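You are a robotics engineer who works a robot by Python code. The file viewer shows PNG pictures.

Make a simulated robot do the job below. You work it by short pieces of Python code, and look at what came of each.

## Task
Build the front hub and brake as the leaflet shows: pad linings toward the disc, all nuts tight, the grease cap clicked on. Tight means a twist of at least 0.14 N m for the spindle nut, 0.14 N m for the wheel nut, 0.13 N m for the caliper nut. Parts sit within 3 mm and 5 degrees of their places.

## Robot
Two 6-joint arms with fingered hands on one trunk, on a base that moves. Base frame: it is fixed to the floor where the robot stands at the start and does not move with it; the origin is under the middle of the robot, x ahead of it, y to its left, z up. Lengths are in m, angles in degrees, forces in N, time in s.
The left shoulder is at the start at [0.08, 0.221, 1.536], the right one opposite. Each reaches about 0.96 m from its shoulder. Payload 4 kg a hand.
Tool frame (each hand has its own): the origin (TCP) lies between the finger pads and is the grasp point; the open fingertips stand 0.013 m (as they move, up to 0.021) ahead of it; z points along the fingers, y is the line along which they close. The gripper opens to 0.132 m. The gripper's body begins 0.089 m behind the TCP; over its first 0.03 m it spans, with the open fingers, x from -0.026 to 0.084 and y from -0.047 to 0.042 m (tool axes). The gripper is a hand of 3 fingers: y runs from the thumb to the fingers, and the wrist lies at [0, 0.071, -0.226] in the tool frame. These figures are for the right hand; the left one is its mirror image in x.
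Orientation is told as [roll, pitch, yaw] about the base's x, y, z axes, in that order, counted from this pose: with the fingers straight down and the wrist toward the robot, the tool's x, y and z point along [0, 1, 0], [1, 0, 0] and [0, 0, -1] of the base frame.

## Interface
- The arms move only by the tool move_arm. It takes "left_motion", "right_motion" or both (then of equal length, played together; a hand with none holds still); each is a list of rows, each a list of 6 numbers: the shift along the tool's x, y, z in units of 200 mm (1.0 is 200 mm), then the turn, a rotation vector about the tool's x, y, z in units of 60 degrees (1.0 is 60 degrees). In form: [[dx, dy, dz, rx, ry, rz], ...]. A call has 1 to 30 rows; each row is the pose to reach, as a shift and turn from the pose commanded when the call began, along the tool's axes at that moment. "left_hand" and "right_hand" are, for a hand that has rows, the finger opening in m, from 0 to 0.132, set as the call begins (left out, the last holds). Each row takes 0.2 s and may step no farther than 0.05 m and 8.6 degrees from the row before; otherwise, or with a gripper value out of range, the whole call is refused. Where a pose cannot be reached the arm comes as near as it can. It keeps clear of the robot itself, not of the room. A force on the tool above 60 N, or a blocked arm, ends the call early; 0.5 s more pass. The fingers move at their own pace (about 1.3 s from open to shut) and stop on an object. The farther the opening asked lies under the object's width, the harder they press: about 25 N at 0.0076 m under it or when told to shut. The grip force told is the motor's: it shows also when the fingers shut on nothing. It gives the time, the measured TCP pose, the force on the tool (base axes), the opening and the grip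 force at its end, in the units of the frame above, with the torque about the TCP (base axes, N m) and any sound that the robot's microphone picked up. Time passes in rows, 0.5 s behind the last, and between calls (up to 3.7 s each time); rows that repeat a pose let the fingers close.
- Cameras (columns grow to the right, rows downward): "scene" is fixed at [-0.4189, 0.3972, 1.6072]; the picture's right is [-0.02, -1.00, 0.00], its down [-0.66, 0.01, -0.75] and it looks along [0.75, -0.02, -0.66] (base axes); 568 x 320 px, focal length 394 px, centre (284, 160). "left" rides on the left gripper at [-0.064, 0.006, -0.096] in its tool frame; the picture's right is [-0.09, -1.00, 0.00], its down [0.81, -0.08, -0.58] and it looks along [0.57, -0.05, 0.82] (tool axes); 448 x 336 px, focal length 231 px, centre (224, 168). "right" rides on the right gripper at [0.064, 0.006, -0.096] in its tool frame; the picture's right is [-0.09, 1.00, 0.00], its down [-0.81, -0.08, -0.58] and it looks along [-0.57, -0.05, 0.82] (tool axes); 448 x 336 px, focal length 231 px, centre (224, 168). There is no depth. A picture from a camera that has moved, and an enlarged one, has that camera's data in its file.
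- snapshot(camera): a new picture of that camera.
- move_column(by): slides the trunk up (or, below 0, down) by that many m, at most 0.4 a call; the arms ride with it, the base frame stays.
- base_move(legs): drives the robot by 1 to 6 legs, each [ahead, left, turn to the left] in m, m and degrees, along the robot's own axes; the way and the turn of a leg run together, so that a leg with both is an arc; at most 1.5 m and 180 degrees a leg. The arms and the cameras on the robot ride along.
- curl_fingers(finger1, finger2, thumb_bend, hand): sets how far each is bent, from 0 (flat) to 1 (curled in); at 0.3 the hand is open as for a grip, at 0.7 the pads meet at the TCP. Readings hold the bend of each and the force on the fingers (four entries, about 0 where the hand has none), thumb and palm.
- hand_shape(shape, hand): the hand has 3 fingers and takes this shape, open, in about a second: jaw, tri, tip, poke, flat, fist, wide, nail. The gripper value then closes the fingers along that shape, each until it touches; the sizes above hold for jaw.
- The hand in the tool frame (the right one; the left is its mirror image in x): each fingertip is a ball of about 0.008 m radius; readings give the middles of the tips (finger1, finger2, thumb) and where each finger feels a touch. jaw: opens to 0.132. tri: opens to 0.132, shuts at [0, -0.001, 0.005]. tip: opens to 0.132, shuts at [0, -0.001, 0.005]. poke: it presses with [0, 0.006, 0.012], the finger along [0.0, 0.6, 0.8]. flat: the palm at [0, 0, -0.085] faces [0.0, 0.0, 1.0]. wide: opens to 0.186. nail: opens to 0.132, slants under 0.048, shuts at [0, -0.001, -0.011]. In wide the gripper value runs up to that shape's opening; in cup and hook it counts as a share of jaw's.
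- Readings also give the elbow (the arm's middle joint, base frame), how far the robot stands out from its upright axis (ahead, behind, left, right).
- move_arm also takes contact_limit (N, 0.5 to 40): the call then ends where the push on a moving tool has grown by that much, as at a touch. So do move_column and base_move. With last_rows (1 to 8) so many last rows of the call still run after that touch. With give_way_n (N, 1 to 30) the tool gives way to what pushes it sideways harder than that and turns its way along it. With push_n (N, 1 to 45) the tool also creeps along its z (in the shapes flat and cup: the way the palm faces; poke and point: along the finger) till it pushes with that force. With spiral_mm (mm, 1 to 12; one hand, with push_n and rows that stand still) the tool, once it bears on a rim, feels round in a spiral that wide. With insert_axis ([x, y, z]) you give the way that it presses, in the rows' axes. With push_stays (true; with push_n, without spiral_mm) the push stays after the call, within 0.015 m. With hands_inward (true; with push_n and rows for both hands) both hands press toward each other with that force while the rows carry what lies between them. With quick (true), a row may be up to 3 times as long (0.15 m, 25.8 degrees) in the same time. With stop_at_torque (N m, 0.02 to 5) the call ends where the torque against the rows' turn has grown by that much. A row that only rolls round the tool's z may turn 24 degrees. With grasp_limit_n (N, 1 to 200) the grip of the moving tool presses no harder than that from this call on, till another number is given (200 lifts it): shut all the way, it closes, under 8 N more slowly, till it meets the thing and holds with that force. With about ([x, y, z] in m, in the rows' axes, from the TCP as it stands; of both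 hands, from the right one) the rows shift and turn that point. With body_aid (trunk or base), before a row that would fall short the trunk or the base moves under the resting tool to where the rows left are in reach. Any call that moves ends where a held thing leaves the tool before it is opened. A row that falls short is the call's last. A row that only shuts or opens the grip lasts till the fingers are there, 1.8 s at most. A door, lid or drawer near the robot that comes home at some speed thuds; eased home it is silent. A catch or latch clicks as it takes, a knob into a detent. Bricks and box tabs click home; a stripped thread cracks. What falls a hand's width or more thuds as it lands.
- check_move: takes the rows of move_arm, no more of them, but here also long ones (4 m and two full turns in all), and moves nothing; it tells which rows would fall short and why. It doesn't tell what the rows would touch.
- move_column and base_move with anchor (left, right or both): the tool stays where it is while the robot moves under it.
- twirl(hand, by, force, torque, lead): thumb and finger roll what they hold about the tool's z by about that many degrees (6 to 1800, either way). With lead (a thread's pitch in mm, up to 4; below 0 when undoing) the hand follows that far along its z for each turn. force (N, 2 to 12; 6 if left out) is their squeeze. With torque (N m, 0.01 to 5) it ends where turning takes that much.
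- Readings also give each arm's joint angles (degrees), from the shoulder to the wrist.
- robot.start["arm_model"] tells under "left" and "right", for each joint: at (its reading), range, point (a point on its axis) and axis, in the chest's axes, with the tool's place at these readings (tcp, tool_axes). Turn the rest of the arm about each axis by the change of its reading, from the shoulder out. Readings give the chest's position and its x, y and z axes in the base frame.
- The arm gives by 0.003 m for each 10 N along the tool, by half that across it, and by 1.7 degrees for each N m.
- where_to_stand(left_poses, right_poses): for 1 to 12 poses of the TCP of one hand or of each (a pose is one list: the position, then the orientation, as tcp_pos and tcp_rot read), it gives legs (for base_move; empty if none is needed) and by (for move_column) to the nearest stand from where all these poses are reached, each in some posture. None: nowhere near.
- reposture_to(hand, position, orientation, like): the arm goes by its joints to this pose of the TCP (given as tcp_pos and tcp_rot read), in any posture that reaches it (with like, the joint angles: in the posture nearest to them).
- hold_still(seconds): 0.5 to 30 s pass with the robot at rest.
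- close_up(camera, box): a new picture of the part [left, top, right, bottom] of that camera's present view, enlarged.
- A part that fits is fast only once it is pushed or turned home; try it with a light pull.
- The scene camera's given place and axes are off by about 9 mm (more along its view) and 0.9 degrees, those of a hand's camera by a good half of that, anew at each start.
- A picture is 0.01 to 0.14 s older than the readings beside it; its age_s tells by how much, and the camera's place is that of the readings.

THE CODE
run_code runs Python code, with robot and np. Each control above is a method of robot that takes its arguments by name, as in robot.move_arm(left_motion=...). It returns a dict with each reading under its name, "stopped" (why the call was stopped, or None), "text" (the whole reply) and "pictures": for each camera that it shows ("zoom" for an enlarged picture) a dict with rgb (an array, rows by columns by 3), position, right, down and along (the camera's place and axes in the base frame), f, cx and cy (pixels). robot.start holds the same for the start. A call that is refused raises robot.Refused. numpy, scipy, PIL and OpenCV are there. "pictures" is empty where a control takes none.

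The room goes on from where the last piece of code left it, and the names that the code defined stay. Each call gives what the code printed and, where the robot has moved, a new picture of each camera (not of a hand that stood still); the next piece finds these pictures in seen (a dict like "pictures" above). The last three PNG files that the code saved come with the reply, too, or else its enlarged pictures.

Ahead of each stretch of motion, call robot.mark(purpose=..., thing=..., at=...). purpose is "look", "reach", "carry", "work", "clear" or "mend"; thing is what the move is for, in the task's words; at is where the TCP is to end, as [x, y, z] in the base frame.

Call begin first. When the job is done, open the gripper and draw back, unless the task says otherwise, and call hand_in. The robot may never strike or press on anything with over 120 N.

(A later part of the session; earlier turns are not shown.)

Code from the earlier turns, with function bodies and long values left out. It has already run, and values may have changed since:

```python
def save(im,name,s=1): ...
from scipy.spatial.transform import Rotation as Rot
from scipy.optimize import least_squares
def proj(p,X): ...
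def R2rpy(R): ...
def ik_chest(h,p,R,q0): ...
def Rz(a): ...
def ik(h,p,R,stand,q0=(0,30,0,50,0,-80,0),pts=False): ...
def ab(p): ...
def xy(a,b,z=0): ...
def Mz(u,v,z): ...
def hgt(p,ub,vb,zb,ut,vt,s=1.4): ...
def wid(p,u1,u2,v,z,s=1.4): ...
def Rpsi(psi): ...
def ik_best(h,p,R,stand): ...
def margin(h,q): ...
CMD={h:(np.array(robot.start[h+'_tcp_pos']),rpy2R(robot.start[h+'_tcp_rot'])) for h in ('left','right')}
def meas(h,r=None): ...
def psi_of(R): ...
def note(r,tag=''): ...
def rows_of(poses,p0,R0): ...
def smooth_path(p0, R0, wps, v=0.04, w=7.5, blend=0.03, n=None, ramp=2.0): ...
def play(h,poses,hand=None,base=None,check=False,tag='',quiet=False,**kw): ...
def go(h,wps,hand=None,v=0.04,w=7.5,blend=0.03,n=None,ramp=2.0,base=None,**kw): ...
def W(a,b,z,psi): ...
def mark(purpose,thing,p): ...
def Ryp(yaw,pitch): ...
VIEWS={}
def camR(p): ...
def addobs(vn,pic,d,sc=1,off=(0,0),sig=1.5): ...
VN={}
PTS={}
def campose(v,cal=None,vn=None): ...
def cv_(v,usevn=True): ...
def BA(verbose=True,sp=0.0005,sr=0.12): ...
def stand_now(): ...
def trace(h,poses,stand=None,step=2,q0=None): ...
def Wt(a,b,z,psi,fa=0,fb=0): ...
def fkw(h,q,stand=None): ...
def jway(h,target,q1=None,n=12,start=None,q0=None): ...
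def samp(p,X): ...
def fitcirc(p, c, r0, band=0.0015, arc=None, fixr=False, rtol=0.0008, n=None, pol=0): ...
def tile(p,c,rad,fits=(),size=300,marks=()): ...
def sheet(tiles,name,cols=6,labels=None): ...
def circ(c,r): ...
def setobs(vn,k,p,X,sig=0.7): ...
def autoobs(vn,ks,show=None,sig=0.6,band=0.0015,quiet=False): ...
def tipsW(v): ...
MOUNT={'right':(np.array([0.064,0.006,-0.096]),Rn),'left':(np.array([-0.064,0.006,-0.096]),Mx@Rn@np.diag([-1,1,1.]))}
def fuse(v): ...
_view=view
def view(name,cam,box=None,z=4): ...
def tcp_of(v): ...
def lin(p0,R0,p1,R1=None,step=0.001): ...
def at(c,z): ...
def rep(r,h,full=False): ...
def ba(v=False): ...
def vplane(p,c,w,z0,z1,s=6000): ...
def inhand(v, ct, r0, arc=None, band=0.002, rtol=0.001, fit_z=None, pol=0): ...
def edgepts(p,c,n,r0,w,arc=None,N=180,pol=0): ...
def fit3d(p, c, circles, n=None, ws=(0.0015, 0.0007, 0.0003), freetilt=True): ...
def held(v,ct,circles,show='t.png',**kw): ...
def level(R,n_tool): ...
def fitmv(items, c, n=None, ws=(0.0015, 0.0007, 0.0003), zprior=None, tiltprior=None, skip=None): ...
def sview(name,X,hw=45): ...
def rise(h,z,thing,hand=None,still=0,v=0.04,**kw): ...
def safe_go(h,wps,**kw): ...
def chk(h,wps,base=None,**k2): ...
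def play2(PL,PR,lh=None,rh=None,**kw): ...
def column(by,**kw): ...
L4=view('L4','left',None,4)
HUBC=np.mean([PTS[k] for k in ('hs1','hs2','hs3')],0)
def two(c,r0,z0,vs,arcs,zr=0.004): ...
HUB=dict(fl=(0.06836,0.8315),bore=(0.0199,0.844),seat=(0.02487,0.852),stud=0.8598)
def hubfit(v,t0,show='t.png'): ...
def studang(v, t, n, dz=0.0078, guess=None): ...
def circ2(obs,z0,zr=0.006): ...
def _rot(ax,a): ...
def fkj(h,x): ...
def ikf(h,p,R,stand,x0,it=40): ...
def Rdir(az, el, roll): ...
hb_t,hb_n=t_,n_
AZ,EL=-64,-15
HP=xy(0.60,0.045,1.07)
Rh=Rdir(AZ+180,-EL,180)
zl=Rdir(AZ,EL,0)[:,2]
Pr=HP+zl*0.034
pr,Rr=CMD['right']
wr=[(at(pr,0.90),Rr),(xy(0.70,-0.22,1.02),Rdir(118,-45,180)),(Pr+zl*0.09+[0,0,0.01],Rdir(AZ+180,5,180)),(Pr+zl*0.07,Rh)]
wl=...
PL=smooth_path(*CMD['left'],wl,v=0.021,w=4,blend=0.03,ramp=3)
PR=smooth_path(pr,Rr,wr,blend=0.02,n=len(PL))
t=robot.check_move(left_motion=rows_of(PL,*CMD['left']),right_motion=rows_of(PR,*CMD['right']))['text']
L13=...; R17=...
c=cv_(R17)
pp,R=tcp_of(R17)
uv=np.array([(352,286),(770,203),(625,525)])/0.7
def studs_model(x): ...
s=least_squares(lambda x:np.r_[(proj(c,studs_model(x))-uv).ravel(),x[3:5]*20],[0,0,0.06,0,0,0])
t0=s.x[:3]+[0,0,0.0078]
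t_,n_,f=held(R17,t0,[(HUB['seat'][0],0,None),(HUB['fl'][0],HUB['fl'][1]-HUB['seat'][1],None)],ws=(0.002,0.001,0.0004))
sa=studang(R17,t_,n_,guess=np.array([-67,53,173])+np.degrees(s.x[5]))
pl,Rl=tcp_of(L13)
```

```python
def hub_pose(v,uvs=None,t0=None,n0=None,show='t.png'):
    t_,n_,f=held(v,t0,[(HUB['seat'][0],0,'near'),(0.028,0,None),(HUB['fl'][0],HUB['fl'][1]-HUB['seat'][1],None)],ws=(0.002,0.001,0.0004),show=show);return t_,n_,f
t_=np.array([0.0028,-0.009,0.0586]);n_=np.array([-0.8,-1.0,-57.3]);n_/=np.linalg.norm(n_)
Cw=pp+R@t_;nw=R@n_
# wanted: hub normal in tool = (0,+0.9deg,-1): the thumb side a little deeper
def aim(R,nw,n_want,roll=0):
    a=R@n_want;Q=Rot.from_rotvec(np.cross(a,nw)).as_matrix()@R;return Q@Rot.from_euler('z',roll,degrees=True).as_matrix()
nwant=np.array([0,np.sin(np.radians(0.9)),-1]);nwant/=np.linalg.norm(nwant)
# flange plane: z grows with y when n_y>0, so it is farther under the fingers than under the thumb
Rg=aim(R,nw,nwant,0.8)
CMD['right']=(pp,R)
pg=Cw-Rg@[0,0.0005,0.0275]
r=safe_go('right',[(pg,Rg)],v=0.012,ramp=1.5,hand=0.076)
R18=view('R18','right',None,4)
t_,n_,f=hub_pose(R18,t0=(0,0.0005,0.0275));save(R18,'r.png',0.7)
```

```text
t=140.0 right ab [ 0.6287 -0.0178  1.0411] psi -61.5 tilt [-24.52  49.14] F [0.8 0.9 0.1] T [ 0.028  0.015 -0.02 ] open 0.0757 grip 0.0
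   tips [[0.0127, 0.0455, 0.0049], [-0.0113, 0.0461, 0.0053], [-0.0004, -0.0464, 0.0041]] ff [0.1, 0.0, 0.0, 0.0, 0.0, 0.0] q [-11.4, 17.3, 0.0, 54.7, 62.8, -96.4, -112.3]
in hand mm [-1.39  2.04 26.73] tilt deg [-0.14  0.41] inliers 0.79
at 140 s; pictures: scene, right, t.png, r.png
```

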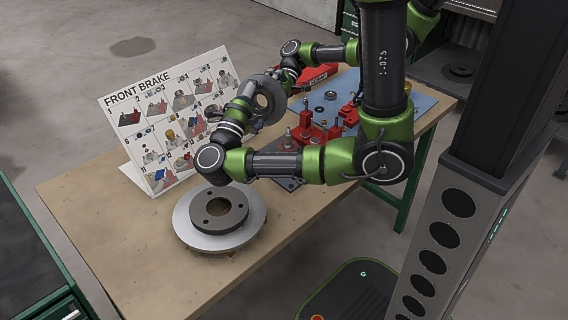

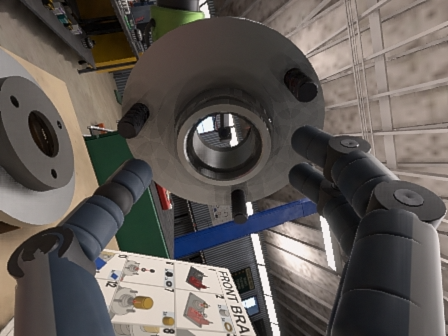

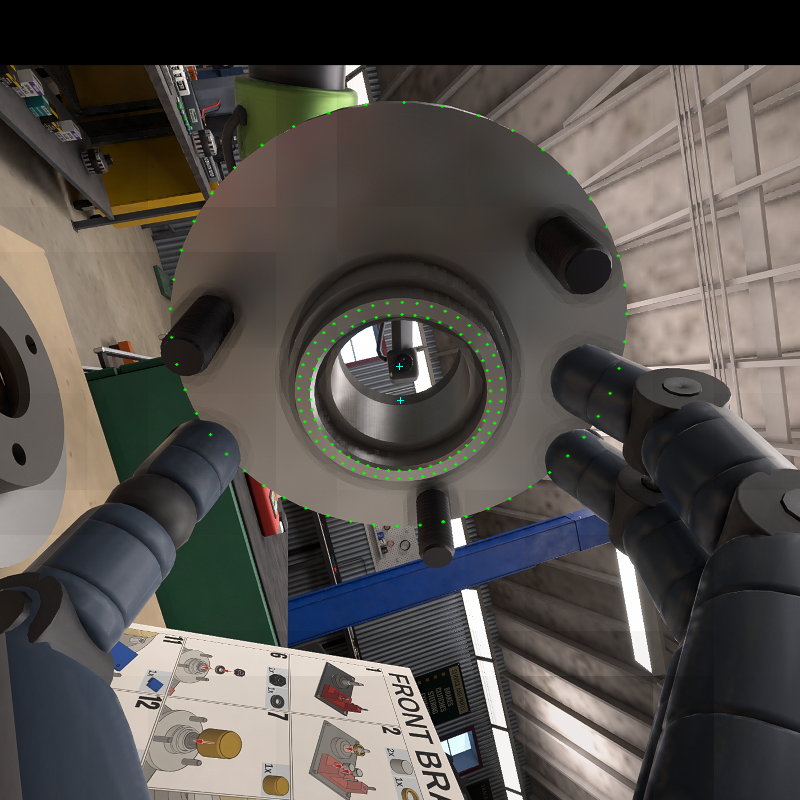

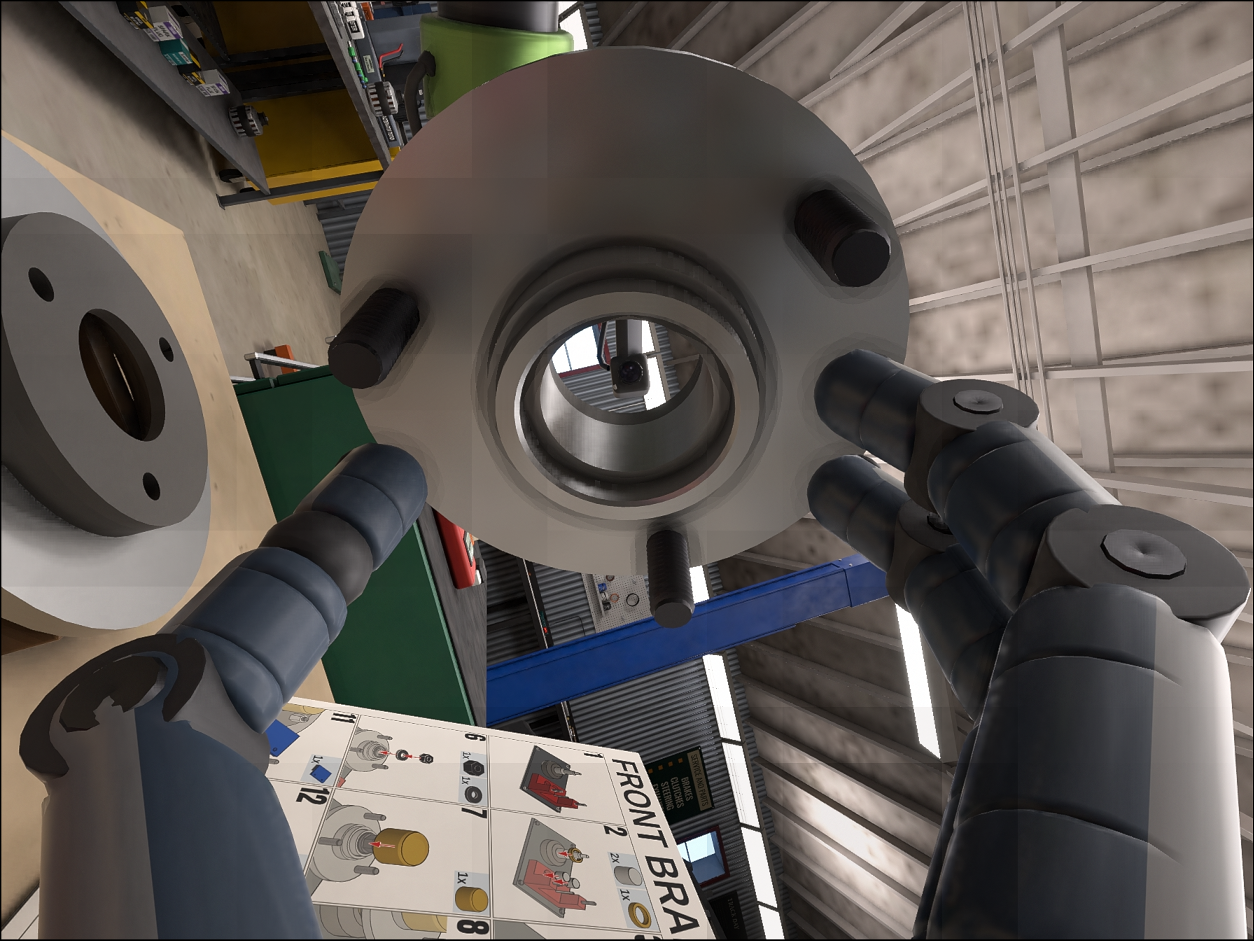

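```python
c=cv_(R18);pp,R=tcp_of(R18)
uv=np.array([(352,364),(861,257),(674,613)])/0.7
s=least_squares(lambda x:np.r_[(proj(c,studs_model(x))-uv).ravel(),x[3:5]*50],[0,0,0.02,0,0,0]);print(s.x[:3]*1000,np.degrees(s.x[3:]),np.abs(s.fun).max())
print('top ring r',fitcirc(cv_(L4),at(HUBC,0.852),0.029,0.0004,rtol=0.001,arc='near')['r'])
t_,n_,f=held(R18,t_,[(HUB['seat'][0],0,'near'),(HUB['fl'][0],HUB['fl'][1]-HUB['seat'][1],None)],ws=(0.001,0.0004),show=None)
Cw=pp+R@t_;nw=R@n_
Rg=aim(R,nw,nwant,float(np.clip(np.degrees(s.x[5])-0.6,-1.5,1.5)));CMD['right']=(pp,R)
def G(z): return Cw-Rg@[0.0002,0.001,z]
PP=smooth_path(pp,R,[(G(0.02),Rg),(G(-0.002),Rg)],v=0.006,ramp=1,blend=0.003)+lin(G(-0.002),Rg,G(-0.0105),step=0.001)
t=robot.check_move(right_motion=rows_of(PP,pp,R))['text'];print(t)
if 'every row' in t:
    r=play('right',PP,contact_limit=4);rep(r,'left')
    R19=view('R19','right',None,4);save(R19,'r.png',0.7)
    t_,n_,f=held(R19,(0,0.001,-0.006),[(HUB['seat'][0],0,'near'),(HUB['fl'][0],HUB['fl'][1]-HUB['seat'][1],None)],ws=(0.002,0.001,0.0004))
```

```text
[-0.3953  1.8551 17.8312] [-1.0002  1.0309 -0.2064] 0.8996156794890332
top ring r 0.02904393017501099
in hand mm [-1.39  2.05 26.72] tilt deg [-0.14  0.42] inliers 0.93
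every row is in reach
right fingertips at the last pose, as now bent (base frame): [[0.439, 0.419, 1.099], [0.448, 0.441, 1.1], [0.418, 0.44, 1.011]]
t=143.3 right ab [0.6163 0.0108 1.0517] psi -63.5 tilt [-24.75  48.75] F [-0.3 -0.2 -0.3] T [-0.042 -0.015  0.03 ] open 0.0758 grip 0.0
   tips [[0.0127, 0.0455, 0.0049], [-0.0113, 0.0461, 0.0053], [-0.0004, -0.0464, 0.0041]] ff [0.0, 0.1, 0.0, 0.0, 0.5, 0.0] q [-15.2, 15.7, 0.0, 58.5, 65.0, -94.2, -109.3]
   >> right_touch: [-, -, [0.0034, -0.0527, 0.0139]]
   >> stopped in row 14 (right hand): the force on the tool changed by as much as was asked; the commanded pose now lies on the row's line, as far along as the tool got
t=143.3 left ab [0.5981 0.0461 1.0684] psi 115.1 tilt [ 24.49 -49.46] F [ -0.6   1.3 -12.9] T [0.273 0.127 0.   ] open 0.0692 grip 24.8
   tips [[-0.0123, 0.0459, 0.0048], [0.0128, 0.0457, 0.005], [0.0, -0.0406, 0.0036]] ff [16.4, 16.4, 0.0, 0.0, 19.2, 0.1] q [32.9, -17.6, 0.0, 96.3, 113.1, -100.8, 81.9]
   >> left_touch: [[-0.0114, 0.0401, 0.0053], [0.0104, 0.0415, 0.0046], [-0.0013, -0.0351, 0.0042]]
   >> stopped in row 14 (right hand): the force on the tool changed by as much as was asked; the commanded pose now lies on the row's line, as far along as the tool got
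in hand mm [-0.31 -0.05 -4.37] tilt deg [-0.14  1.13] inliers 0.59
at 143 s; pictures: scene, right, r.png, t.png
```

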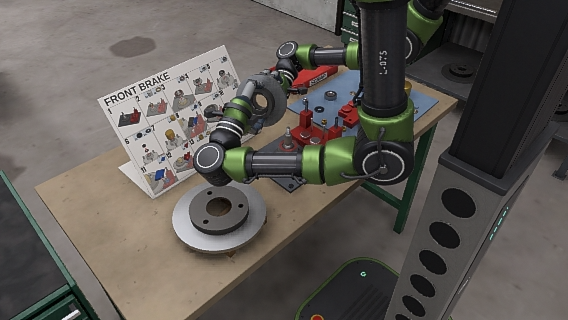

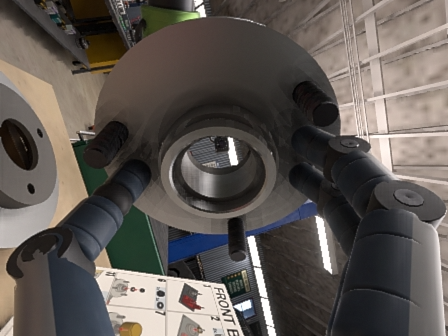

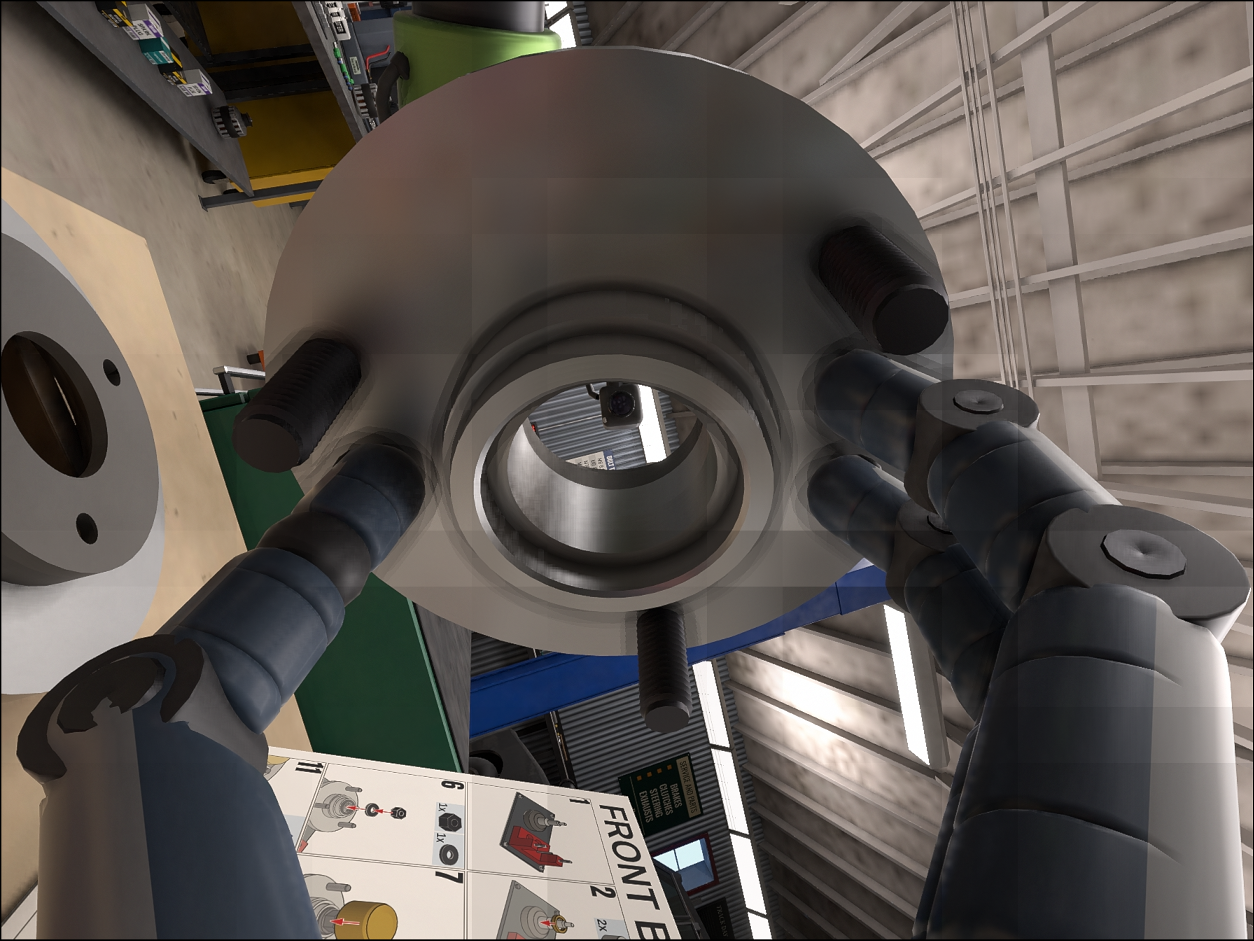

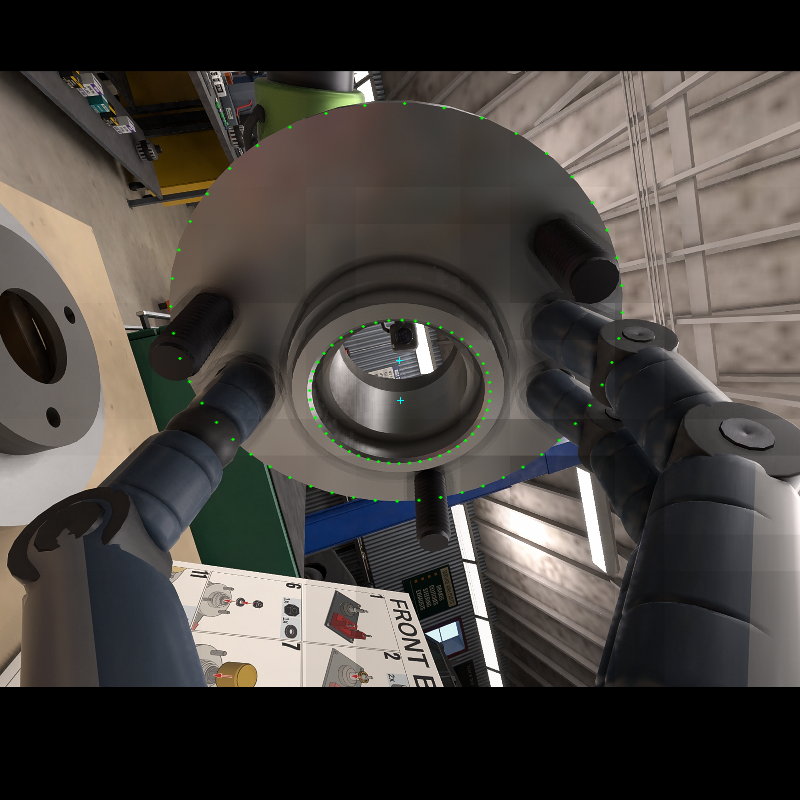

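```python
save(np.hstack([vplane(cv_(VIEWS['Sh']),HUBC,0.045,0.80,0.875,9000)]),'t.png')
Shc=cv_(VIEWS['Sh']);L4c=cv_(L4)
for nm,r0,zs in (('step top',0.032,np.arange(0.840,0.848,0.0005)),('foot',0.032,np.arange(0.829,0.835,0.0005))):
    for z in zs:
        o=[]
        for P_ in (Shc,L4c):
            d=ab(HUBC-P_['position']);m=np.degrees(np.arctan2(d[1],d[0]))+180
            Q=edgepts(P_,at(HUBC,z),np.array([0,0,1.]),r0,0.0022,(m,40));o.append(np.median(np.linalg.norm((Q-HUBC)[:,:2],axis=1)))
        print(nm,round(z,4),np.round(o,4))
```

```text
step top 0.84 [0.0322 0.0334]
step top 0.8405 [0.0325 0.0335]
step top 0.841 [0.0328 0.0335]
step top 0.8415 [0.033  0.0336]
step top 0.842 [0.0302 0.0337]
step top 0.8425 [0.0304 0.0338]
step top 0.843 [0.031  0.0338]
step top 0.8435 [0.0316 0.0335]
step top 0.844 [0.0321 0.0322]
step top 0.8445 [0.03   0.0323]
step top 0.845 [0.0302 0.0324]
step top 0.8455 [0.0308 0.0325]
step top 0.846 [0.0313 0.0325]
step top 0.8465 [0.0319 0.0326]
step top 0.847 [0.0325 0.0327]
step top 0.8475 [0.033  0.0327]
step top 0.848 [0.0336 0.0327]
foot 0.829 [0.0318 0.0316]
foot 0.8295 [0.0306 0.0317]
foot 0.83 [0.0302 0.0317]
foot 0.8305 [0.0304 0.0318]
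foot 0.831 [0.031  0.0319]
foot 0.8315 [0.0315 0.032 ]
foot 0.832 [0.0321 0.0321]
foot 0.8325 [0.0326 0.0322]
foot 0.833 [0.0332 0.0322]
foot 0.8335 [0.0337 0.0323]
foot 0.834 [0.034  0.0324]
foot 0.8345 [0.0332 0.0325]
foot 0.835 [0.0336 0.0326]
at 143 s; pictures: t.png
```

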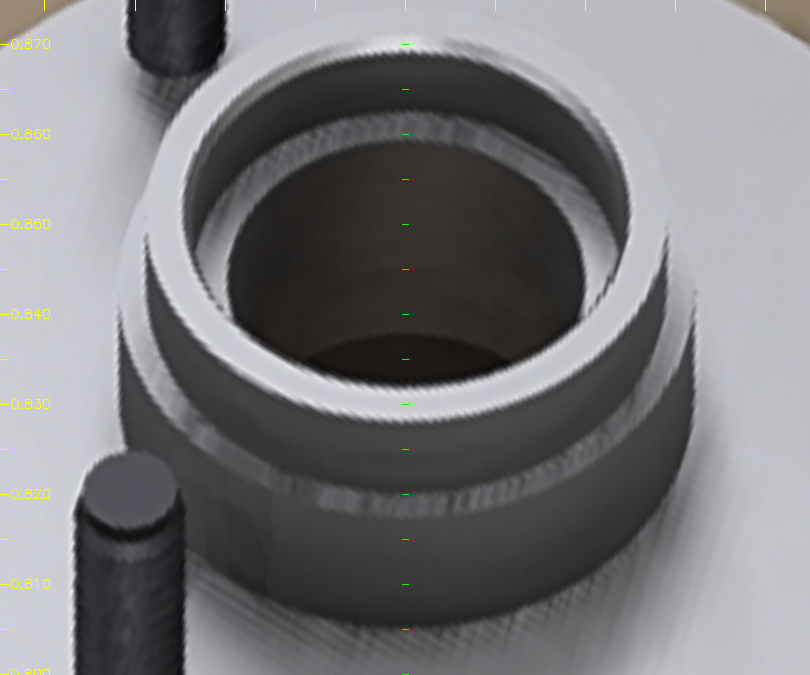

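```python
p0,R0_=CMD['right'];R1_=R0_@Rot.from_euler('x',0.5,degrees=True).as_matrix();p1=p0+R0_@[0,-0.0008,0.0028]
r=play('right',lin(p0,R0_,p1,R1_,step=0.001),quiet=True)
r=play('right',[(p1,R1_)]*4,hand=0.0,grasp_limit_n=200);rep(r,'left')
def hubheld(v,t0,show='t.png'): return held(v,t0,[(0.02487,0,'near'),(0.02904,0,'far'),(0.06836,-0.020,None)],ws=(0.002,0.001,0.0004),show=show)
R19=view('R19','right',None,4);t_,n_,f=hubheld(R19,(0,0.001,-0.006))
```

```text
t=145.7 right ab [0.6155 0.0124 1.0531] psi -63.9 tilt [-24.84  48.88] F [ 2.4 -3.5 -0.3] T [ 0.029 -0.028 -0.02 ] open 0.0567 grip 24.9
   tips [[0.0123, 0.0368, 0.0053], [-0.0118, 0.0354, 0.0054], [0.0002, -0.0373, 0.0037]] ff [8.6, 8.9, 0.0, 0.0, 18.2, 0.0] q [-15.5, 15.3, 0.0, 59.3, 64.7, -93.9, -109.0]
   >> right_touch: [[0.0114, 0.0318, 0.0065], [-0.0108, 0.032, 0.0071], [0.0008, -0.0327, 0.005]]
t=145.7 left ab [0.5976 0.0466 1.068 ] psi 115.1 tilt [ 24.5  -49.48] F [ -1.7   2.4 -11.5] T [0.158 0.167 0.04 ] open 0.0692 grip 24.8
   tips [[-0.0123, 0.0459, 0.0048], [0.0128, 0.0457, 0.005], [0.0, -0.0406, 0.0036]] ff [16.2, 16.2, 0.1, 0.0, 19.4, 0.1] q [33.0, -17.7, 0.0, 96.4, 113.1, -101.0, 82.0]
   >> left_touch: [[-0.011, 0.0405, 0.005], [0.0105, 0.0412, 0.0049], [-0.0011, -0.0347, 0.0033]]
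in hand mm [-0.13  1.36 -5.03] tilt deg [-0.15  0.81] inliers 0.71
at 146 s; pictures: scene, right, t.png
```

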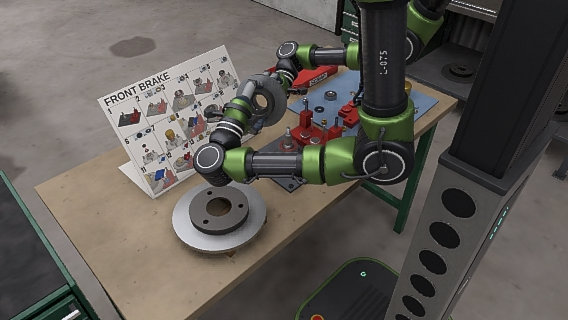

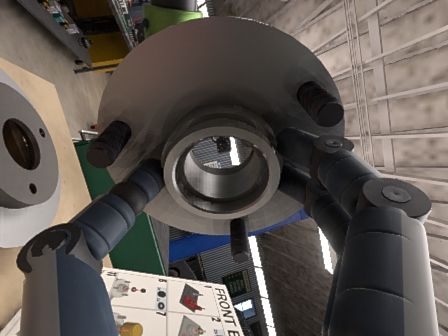

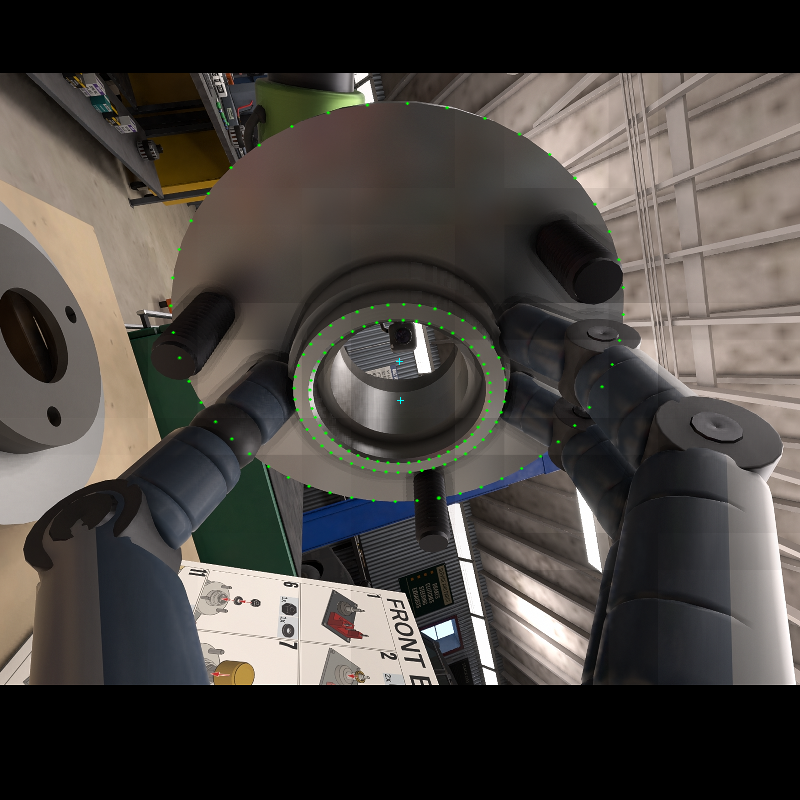

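```python
p0,R0_=CMD['right'];p1=p0-R0_[:,2]*0.009
r=play('right',lin(p0,R0_,p1,step=0.0018)+[(p1,R0_)]*3);rep(r,'left')
print('axial',np.array(r['right_force'])@R0_[:,2])
R20=view('R20','right',None,4);t_,n_,f=hubheld(R20,t_)
```

```text
t=147.4 right ab [0.6175 0.0079 1.0514] psi -64.2 tilt [-24.92  48.8 ] F [-4.9  7.2 -0.5] T [0.042 0.015 0.   ] open 0.0565 grip 25.1
   tips [[0.0117, 0.0361, 0.0043], [-0.0118, 0.0354, 0.0054], [0.0002, -0.0373, 0.0037]] ff [11.6, 11.4, 0.1, 0.1, 24.6, 0.0] q [-14.9, 15.7, 0.0, 58.4, 64.5, -94.3, -109.8]
   >> right_touch: [[0.0107, 0.0316, 0.0048], [-0.0099, 0.0312, 0.0051], [0.0003, -0.0301, 0.003]]
t=147.4 left ab [0.5988 0.0425 1.0672] psi 115.6 tilt [ 24.42 -49.58] F [  4.1  -7.6 -13.7] T [ 0.119  0.067 -0.02 ] open 0.0691 grip 25.0
   tips [[-0.0123, 0.0459, 0.0048], [0.0124, 0.0452, 0.0049], [0.0, -0.0406, 0.0036]] ff [15.6, 15.4, 0.0, 0.1, 19.0, 0.0] q [32.2, -17.7, 0.0, 96.0, 113.4, -100.4, 81.6]
   >> left_touch: [[-0.0103, 0.041, 0.0048], [0.0102, 0.0407, 0.0055], [-0.0006, -0.0351, 0.0035]]
axial 8.126497403933344
in hand mm [ 0.07  1.12 -4.71] tilt deg [-0.36  0.79] inliers 0.71
at 147 s; pictures: scene, right, left, t.png
```

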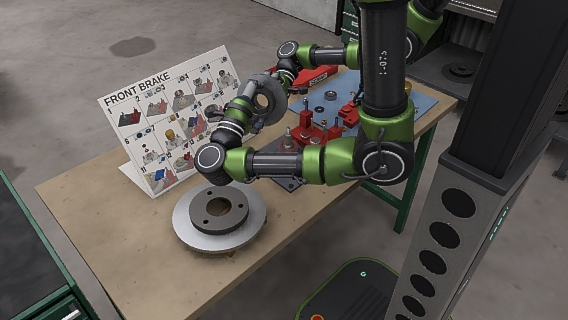

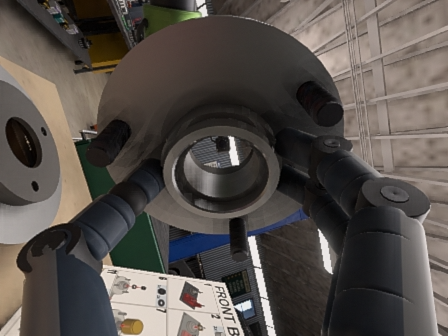

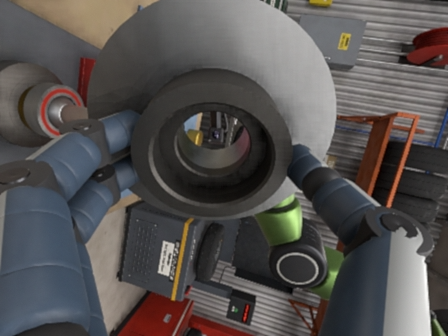

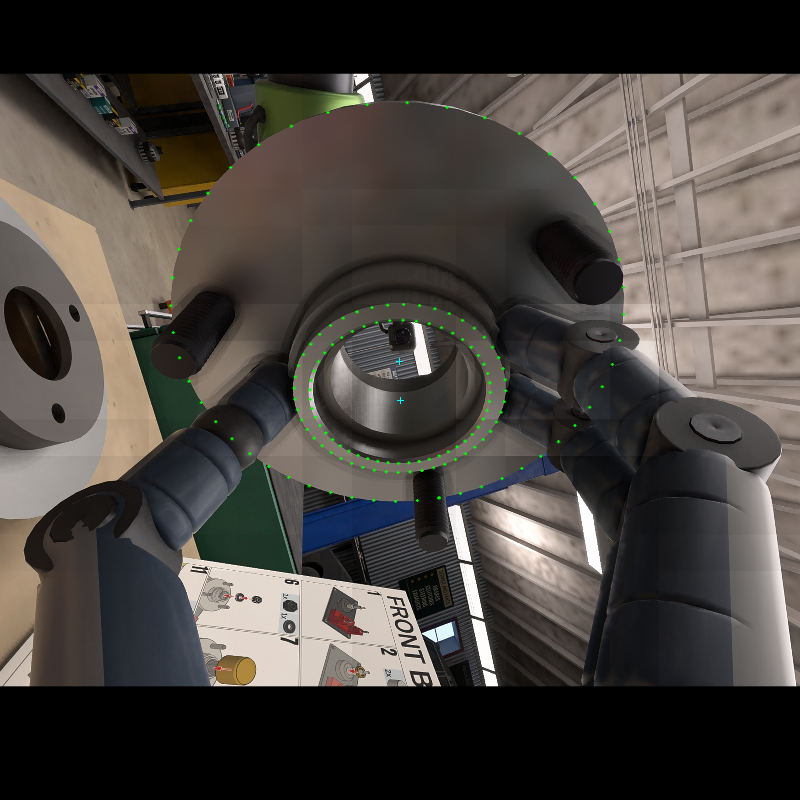

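```python
p0,R0_=CMD['right'];pl,Rl=CMD['left']
r=play('right',lin(p0,R0_,p0+R0_[:,2]*0.005,step=0.0025),quiet=True)
PL=[(pl,Rl)]*3+smooth_path(pl,Rl,[(pl-Rl[:,2]*0.05,Rl)],v=0.02,ramp=1.5)
r=play('left',PL,hand=0.108);rep(r,'right')
R21=view('R21','right',None,4);t_,n_,f=hubheld(R21,t_+[0,-0.002,0])
c=cv_(R21);pp,R=tcp_of(R21)
sa=studang(R21,t_,n_,guess=[-66,54,174]);print(sa)
```

```text
t=150.8 left ab [0.5773 0.0894 1.0808] psi 115.9 tilt [ 24.41 -49.59] F [ 0.1 -0.1  0.4] T [-0.008  0.021  0.02 ] open 0.1072 grip 0.0
   tips [[-0.0121, 0.062, 0.0049], [0.0119, 0.0616, 0.0045], [-0.0001, -0.0628, 0.0042]] ff [0.0, 0.1, 0.0, 0.0, 0.1, 0.0] q [43.5, -16.6, 0.0, 97.7, 113.2, -109.4, 88.6]
t=150.8 right ab [0.617  0.0106 1.0499] psi -64.0 tilt [-24.89  48.98] F [ 0.8 -0.6 -7.2] T [-0.195 -0.132  0.02 ] open 0.0558 grip 25.4
   tips [[0.0114, 0.0333, 0.0054], [-0.0124, 0.033, 0.0046], [-0.0002, -0.0402, 0.0034]] ff [9.6, 9.7, 0.0, 0.1, 35.9, 0.1] q [-15.0, 15.6, 0.0, 58.7, 64.1, -94.1, -109.4]
   >> right_touch: [[0.011, 0.0283, 0.005], [-0.01, 0.0279, 0.0045], [0.0011, -0.0353, 0.0038]]
in hand mm [ 0.15 -2.06 -5.14] tilt deg [-0.05  0.93] inliers 0.69
[[-65.4267   0.0564   0.3722   0.8445]
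 [ 53.4072   0.0563   0.2778   0.8282]
 [173.6464   0.0574   0.4778   0.7796]]
at 151 s; pictures: scene, left, t.png
```

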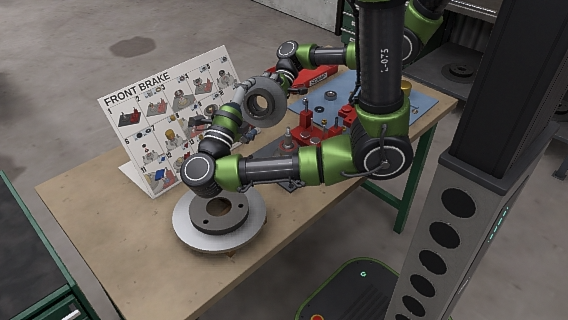

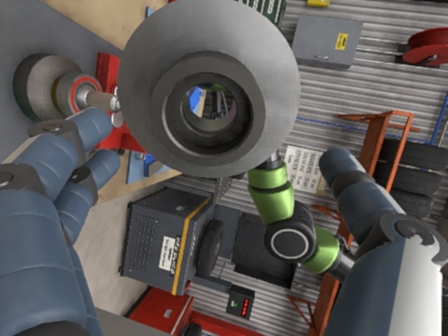

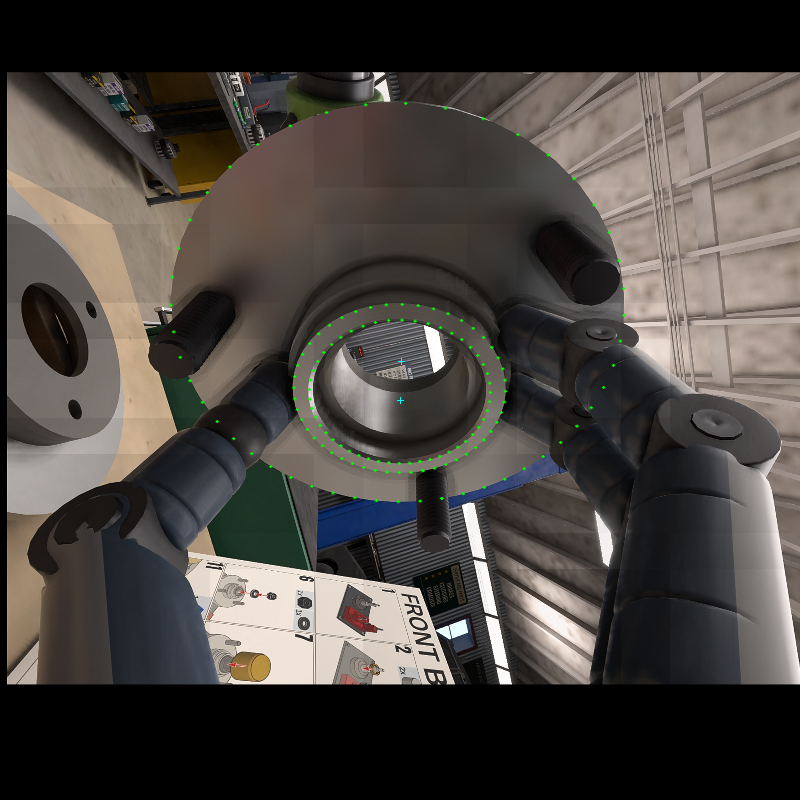

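```python
hub_t=np.array([0.0001,0.0008,-0.0047]);hub_n=n_.copy()
Mt=hub_t-hub_n*0.048
CMD['right']=(pp,R);CMD['left']=meas('left')
def atM(Mw,Rq): return (Mw-Rq@Mt,Rq)
sp=PTS['sp'];PSI_H=173.9;Rf=level(Rpsi(PSI_H),hub_n)
wr=[atM(xy(0.598,0.0,1.02),Rdir(135,-22,180)),atM(at(sp,0.962),Rdir(160,-58,180)),atM(at(sp,0.922),Rf),atM(at(sp,0.90),Rf)]
PR=smooth_path(pp,R,wr,v=0.016,w=5.2,blend=0.012,ramp=3)
trace('right',PR,step=3)
for p_,R_ in PR[::2]:
    Mw=p_+R_@Mt;z=R_[:,2];s_=np.hypot(z[0],z[1]);d=at(sp,0.9332)-Mw
    print('M',ab(Mw),'tilt %.0f'%np.degrees(np.arccos(-z[2])),'rim low %.3f'%((p_+R_[:,2]*0.022)[2]-0.068*s_),'tip in hub axes: depth %.3f off %.3f'%(-d@z,np.linalg.norm(d-(d@z)*z)))
wl=jway('left',W(0.70,0.42,1.06,165),q1=(40,25,0,85,35,-85,125))
PL=smooth_path(*CMD['left'],wl,n=len(PR));trace('left',PL,step=4)
print(len(PR),robot.check_move(left_motion=rows_of(PL,*CMD['left']),right_motion=rows_of(PR,*CMD['right']))['text'])
```

```text
1 [0.6178 0.009  1.0493] psi -64 [ -15.   17.    0.   57.   63.  -94. -110.] m 21 
4 [ 0.6203 -0.0017  1.0456] psi -74 [ -15.   17.    0.   63.   52.  -98. -109.] m 17 
7 [ 0.6235 -0.0154  1.0408] psi 138 [ -16.   18.    0.   70.   39. -103. -109.] m 12 
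10 [ 0.626  -0.029   1.0351] psi 136 [ -19.   19.    0.   76.   26. -106. -112.] m 9 
13 [ 0.6232 -0.0427  1.0224] psi 147 [ -22.   18.    0.   82.   14. -106. -119.] m 9 
16 [ 0.6201 -0.0565  1.0092] psi 154 [ -27.   15.    0.   88.    3. -103. -126.] m 12 
19 [ 0.6158 -0.0667  0.9957] psi 161 [ -32.   11.    0.   94.   -8.  -98. -131.] m 17 
22 [ 0.6064 -0.0633  0.9808] psi 168 [ -39.    4.    0.  101.  -18.  -88. -131.] m 27 
25 [ 0.5976 -0.06    0.9639] psi 173 [ -46.   -2.    0.  103.  -30.  -78. -127.] m 37 
28 [ 0.5967 -0.0597  0.9433] psi 174 [ -47.   -2.    0.  100.  -31.  -75. -125.] m 40 
M [0.5986 0.046  1.0611] tilt 106 rim low 0.990 tip in hub axes: depth 0.124 off 0.110
M [0.5976 0.0397 1.0544] tilt 100 rim low 0.984 tip in hub axes: depth 0.104 off 0.117
M [0.5967 0.0294 1.0442] tilt 90 rim low 0.976 tip in hub axes: depth 0.074 off 0.122
M [0.5967 0.018  1.034 ] tilt 81 rim low 0.970 tip in hub axes: depth 0.044 off 0.120
M [0.5974 0.0055 1.0241] tilt 72 rim low 0.966 tip in hub axes: depth 0.016 off 0.111
M [ 0.5965 -0.0078  1.0116] tilt 63 rim low 0.960 tip in hub axes: depth -0.005 off 0.094
M [ 0.5949 -0.0215  0.9974] tilt 55 rim low 0.954 tip in hub axes: depth -0.017 off 0.073
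M [ 0.5944 -0.0355  0.9837] tilt 46 rim low 0.949 tip in hub axes: depth -0.025 off 0.050
M [ 0.595  -0.0497  0.9707] tilt 38 rim low 0.946 tip in hub axes: depth -0.026 off 0.028
M [ 0.5957 -0.0598  0.958 ] tilt 29 rim low 0.943 tip in hub axes: depth -0.021 off 0.012
M [ 0.5953 -0.0602  0.9451] tilt 20 rim low 0.942 tip in hub axes: depth -0.011 off 0.005
M [ 0.5955 -0.0602  0.9332] tilt 11 rim low 0.942 tip in hub axes: depth 0.000 off 0.001
M [ 0.5959 -0.0598  0.9207] tilt 2 rim low 0.939 tip in hub axes: depth 0.013 off 0.000
M [ 0.596  -0.0597  0.9026] tilt 1 rim low 0.923 tip in hub axes: depth 0.031 off 0.000
1 [0.5787 0.091  1.0789] psi 117 [  43.  -16.    0.   97.  112. -109.   89.] m 6 
5 [0.6006 0.1181 1.0518] psi 127 [  43.  -11.    0.   97.  101. -106.   95.] m 9 
9 [0.6227 0.1577 1.0288] psi 132 [  43.   -6.    0.   97.   88. -103.  101.] m 12 
13 [0.6435 0.2073 1.0149] psi 137 [  43.   -1.    0.   97.   76. -100.  107.] m 15 
17 [0.6628 0.2643 1.0123] psi 143 [ 42.   4.   0.  96.  63. -96. 114.] m 19 
21 [0.6798 0.3258 1.0222] psi 151 [ 42.   9.   0.  96.  51. -93. 120.] m 22 
25 [0.694  0.3887 1.0448] psi 160 [ 42.  14.   0.  96.  39. -90. 126.] m 25 
28 [0.7  0.42 1.06] psi 165 [ 42.  17.   0.  96.  32. -89. 129.] m 26 
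28 every row is in reach
left fingertips at the last pose, as now bent (base frame): [[0.158, 0.766, 1.057], [0.169, 0.745, 1.057], [0.273, 0.815, 1.058]]
right fingertips at the last pose, as now bent (base frame): [[0.453, 0.338, 0.941], [0.438, 0.357, 0.941], [0.504, 0.391, 0.941]]
at 151 s; pictures: scene
```

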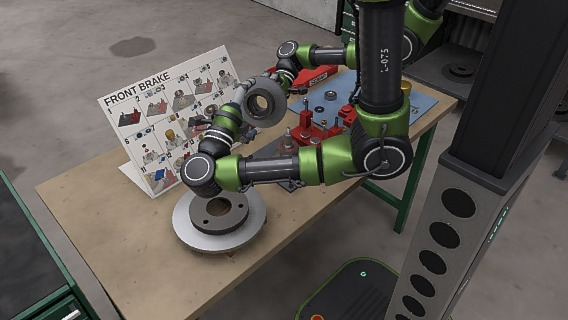

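```python
mark('carry','hub',at(PTS['sp'],0.895))
r=play2(PL,PR)
R22=view('R22','right',None,5);t_,n_,f=hubheld(R22,hub_t);save(R22,'r.png',0.7)
Sv=sview('Sx',at(PTS['sp'],0.92));save(tile(Sv,at(PTS['sp'],0.91),0.1,f['fits'],800),'s.png')
```

```text
t=156.1 left ab [0.6875 0.3529 1.0306] psi 154.1 tilt [ 3.18 -9.97] F [ 0.6 -0.8  0.3] T [ 0.021 -0.007 -0.01 ] open 0.1072 grip 0.1
   tips [[-0.0121, 0.062, 0.0049], [0.0119, 0.0616, 0.0045], [-0.0001, -0.0628, 0.0042]] ff [0.1, 0.0, 0.0, 0.0, 0.0, 0.0] q [42.4, 10.9, 0.0, 97.5, 46.0, -92.4, 122.9]
   >> stopped in row 25 (right hand): the held thing left the tool; the commanded pose is now the measured one
t=156.1 right ab [ 0.603  -0.061   0.9796] psi 169.3 tilt [-11.46   3.49] F [ 0.9  0.7 -0.1] T [ 0.022 -0.035 -0.02 ] open 0.0142 grip 0.0
   tips [[0.0116, 0.0161, 0.0055], [-0.0119, 0.0148, 0.0054], [0.0005, -0.0149, 0.0043]] ff [0.1, 0.0, 0.0, 0.0, 0.0, 0.0] q [-40.8, 2.4, 0.0, 103.1, -21.0, -86.4, -130.1]
   >> stopped in row 25 (right hand): the held thing left the tool; the commanded pose is now the measured one
in hand mm [-0.66  0.62 -4.11] tilt deg [ 0.49 -0.13] inliers 0.33
at 157 s; pictures: scene, right, left, t.png, r.png, s.png
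```

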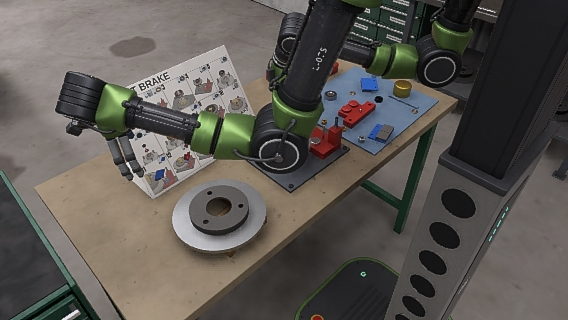

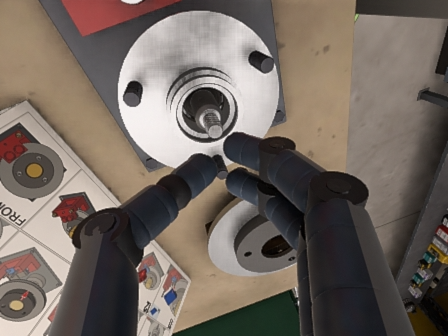

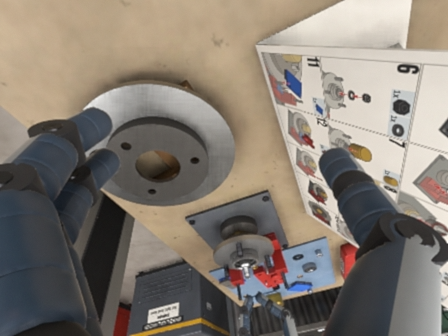

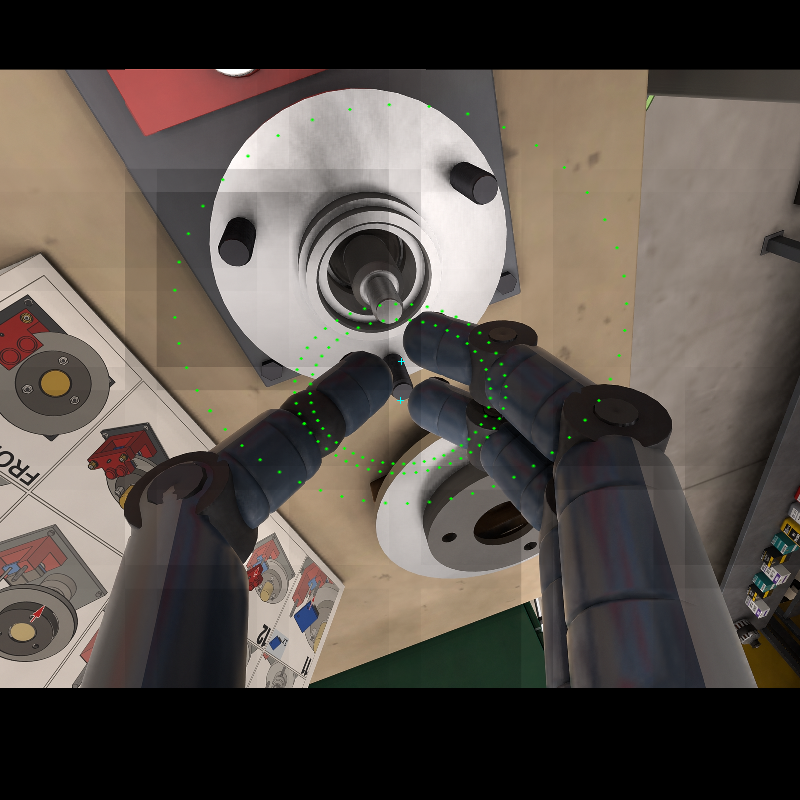

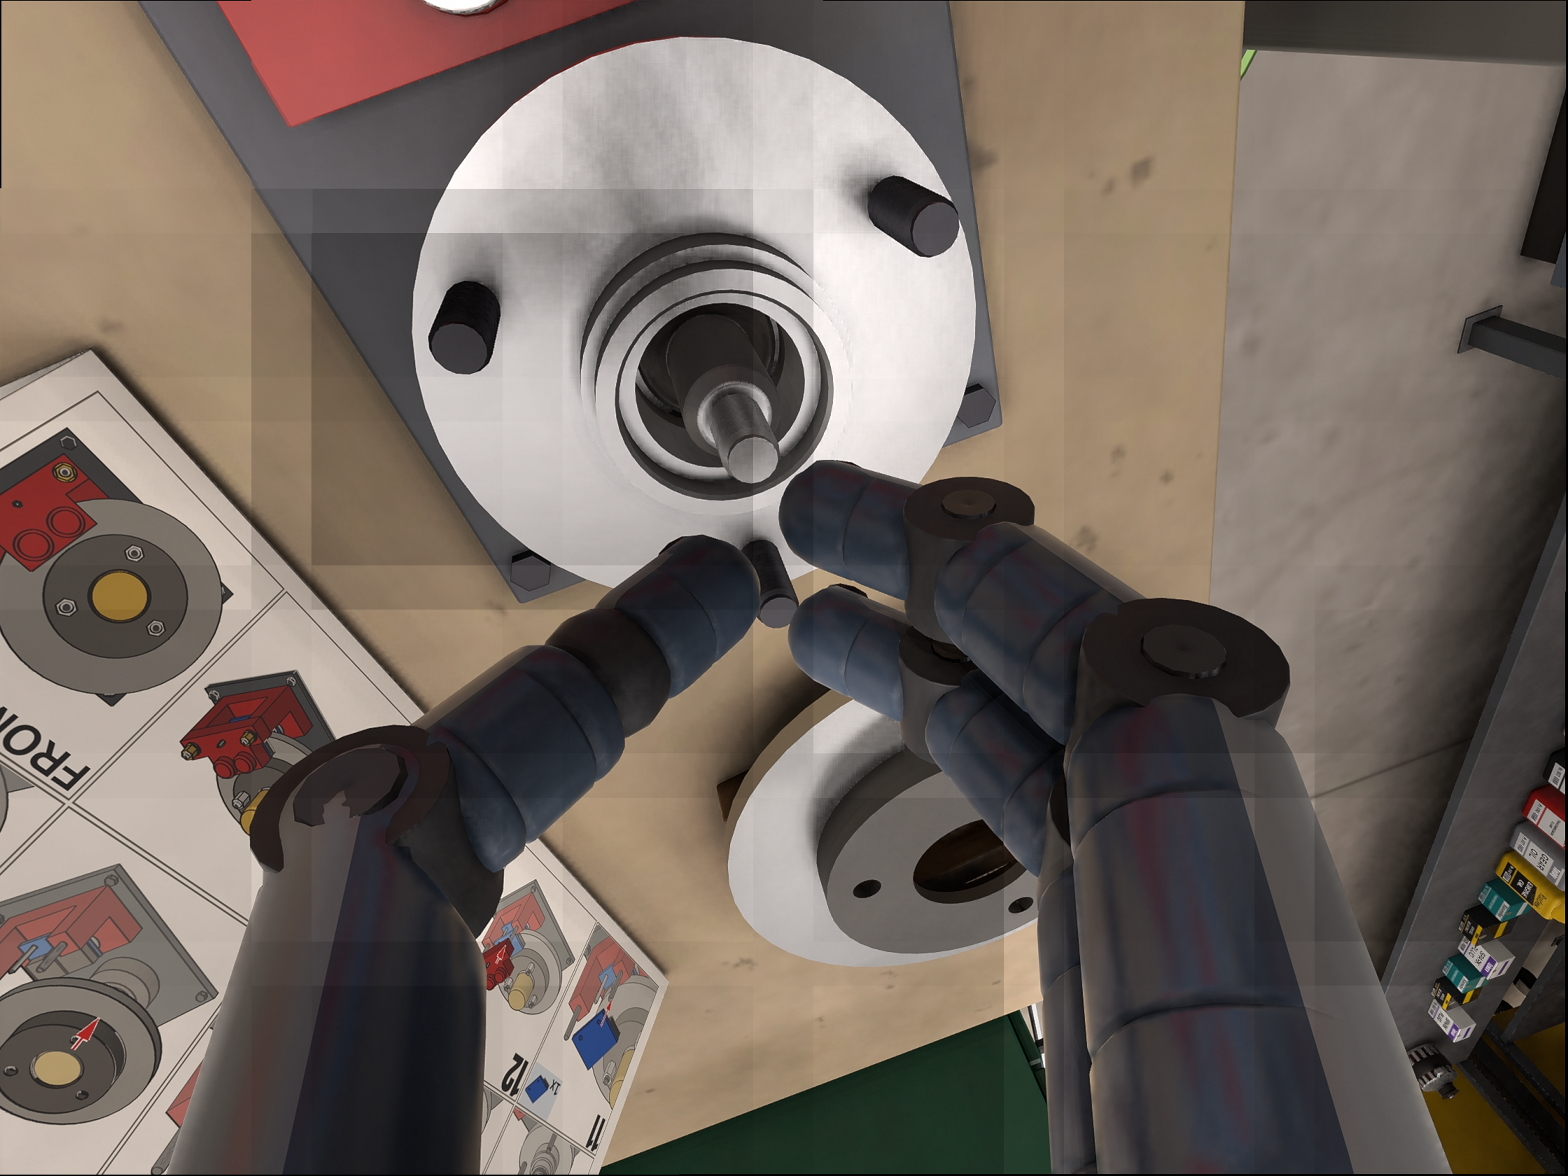

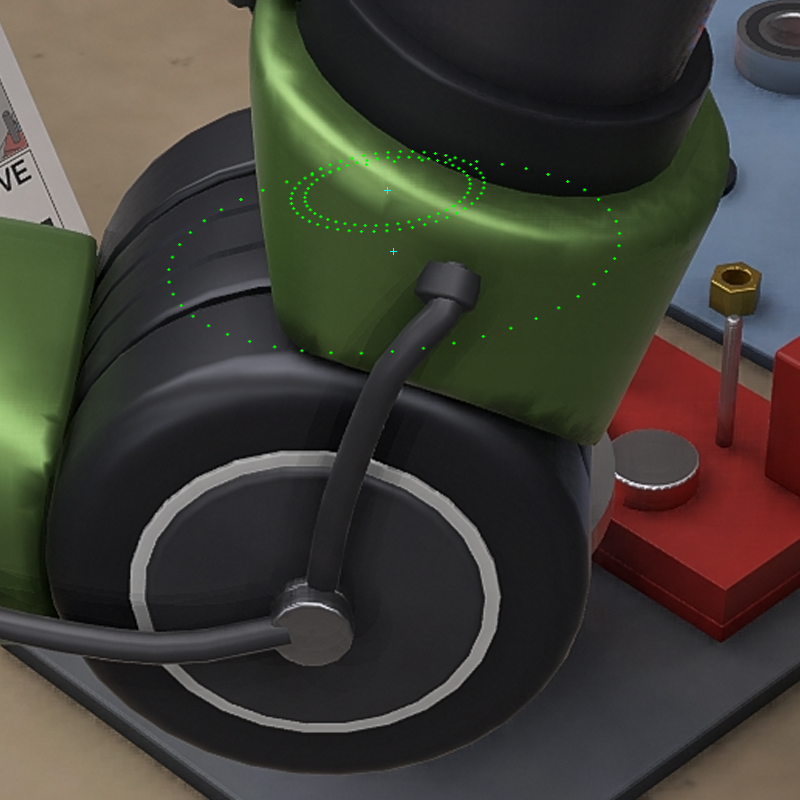

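```python
def view_now(name,cam,box=None,z=5):
    # after a stop the arm may settle: use only the camera's own place
    d=_view(name,cam,box,z);d['raw']=(np.array(d['position']),camR(d));mp,mR=MOUNT[cam];Rt=d['raw'][1]@mR.T;d['tcp']=(d['raw'][0]-Rt@mp,Rt);VN.pop(name,None);return d
R22=view_now('R22','right');save(R22,'r.png',0.7)
c=cv_(R22)
for k in ('sp','calc1','leafc','dh1','dh2','boltA','boltB'): print(k,proj(c,PTS[k])*0.7)
L14=view_now('L14','left',[190,180,330,320],6);save(L14,'l.png',1.2)
```

```text
sp [758.1127 457.3222]
calc1 [292.4143 124.7897]
leafc [ 93.0501 348.2609]
dh1 [869.5847 887.1115]
dh2 [1044.5035  781.9373]
boltA [532.9033 570.5242]
boltB [978.8028 404.3042]
at 157 s; pictures: r.png, l.png
```

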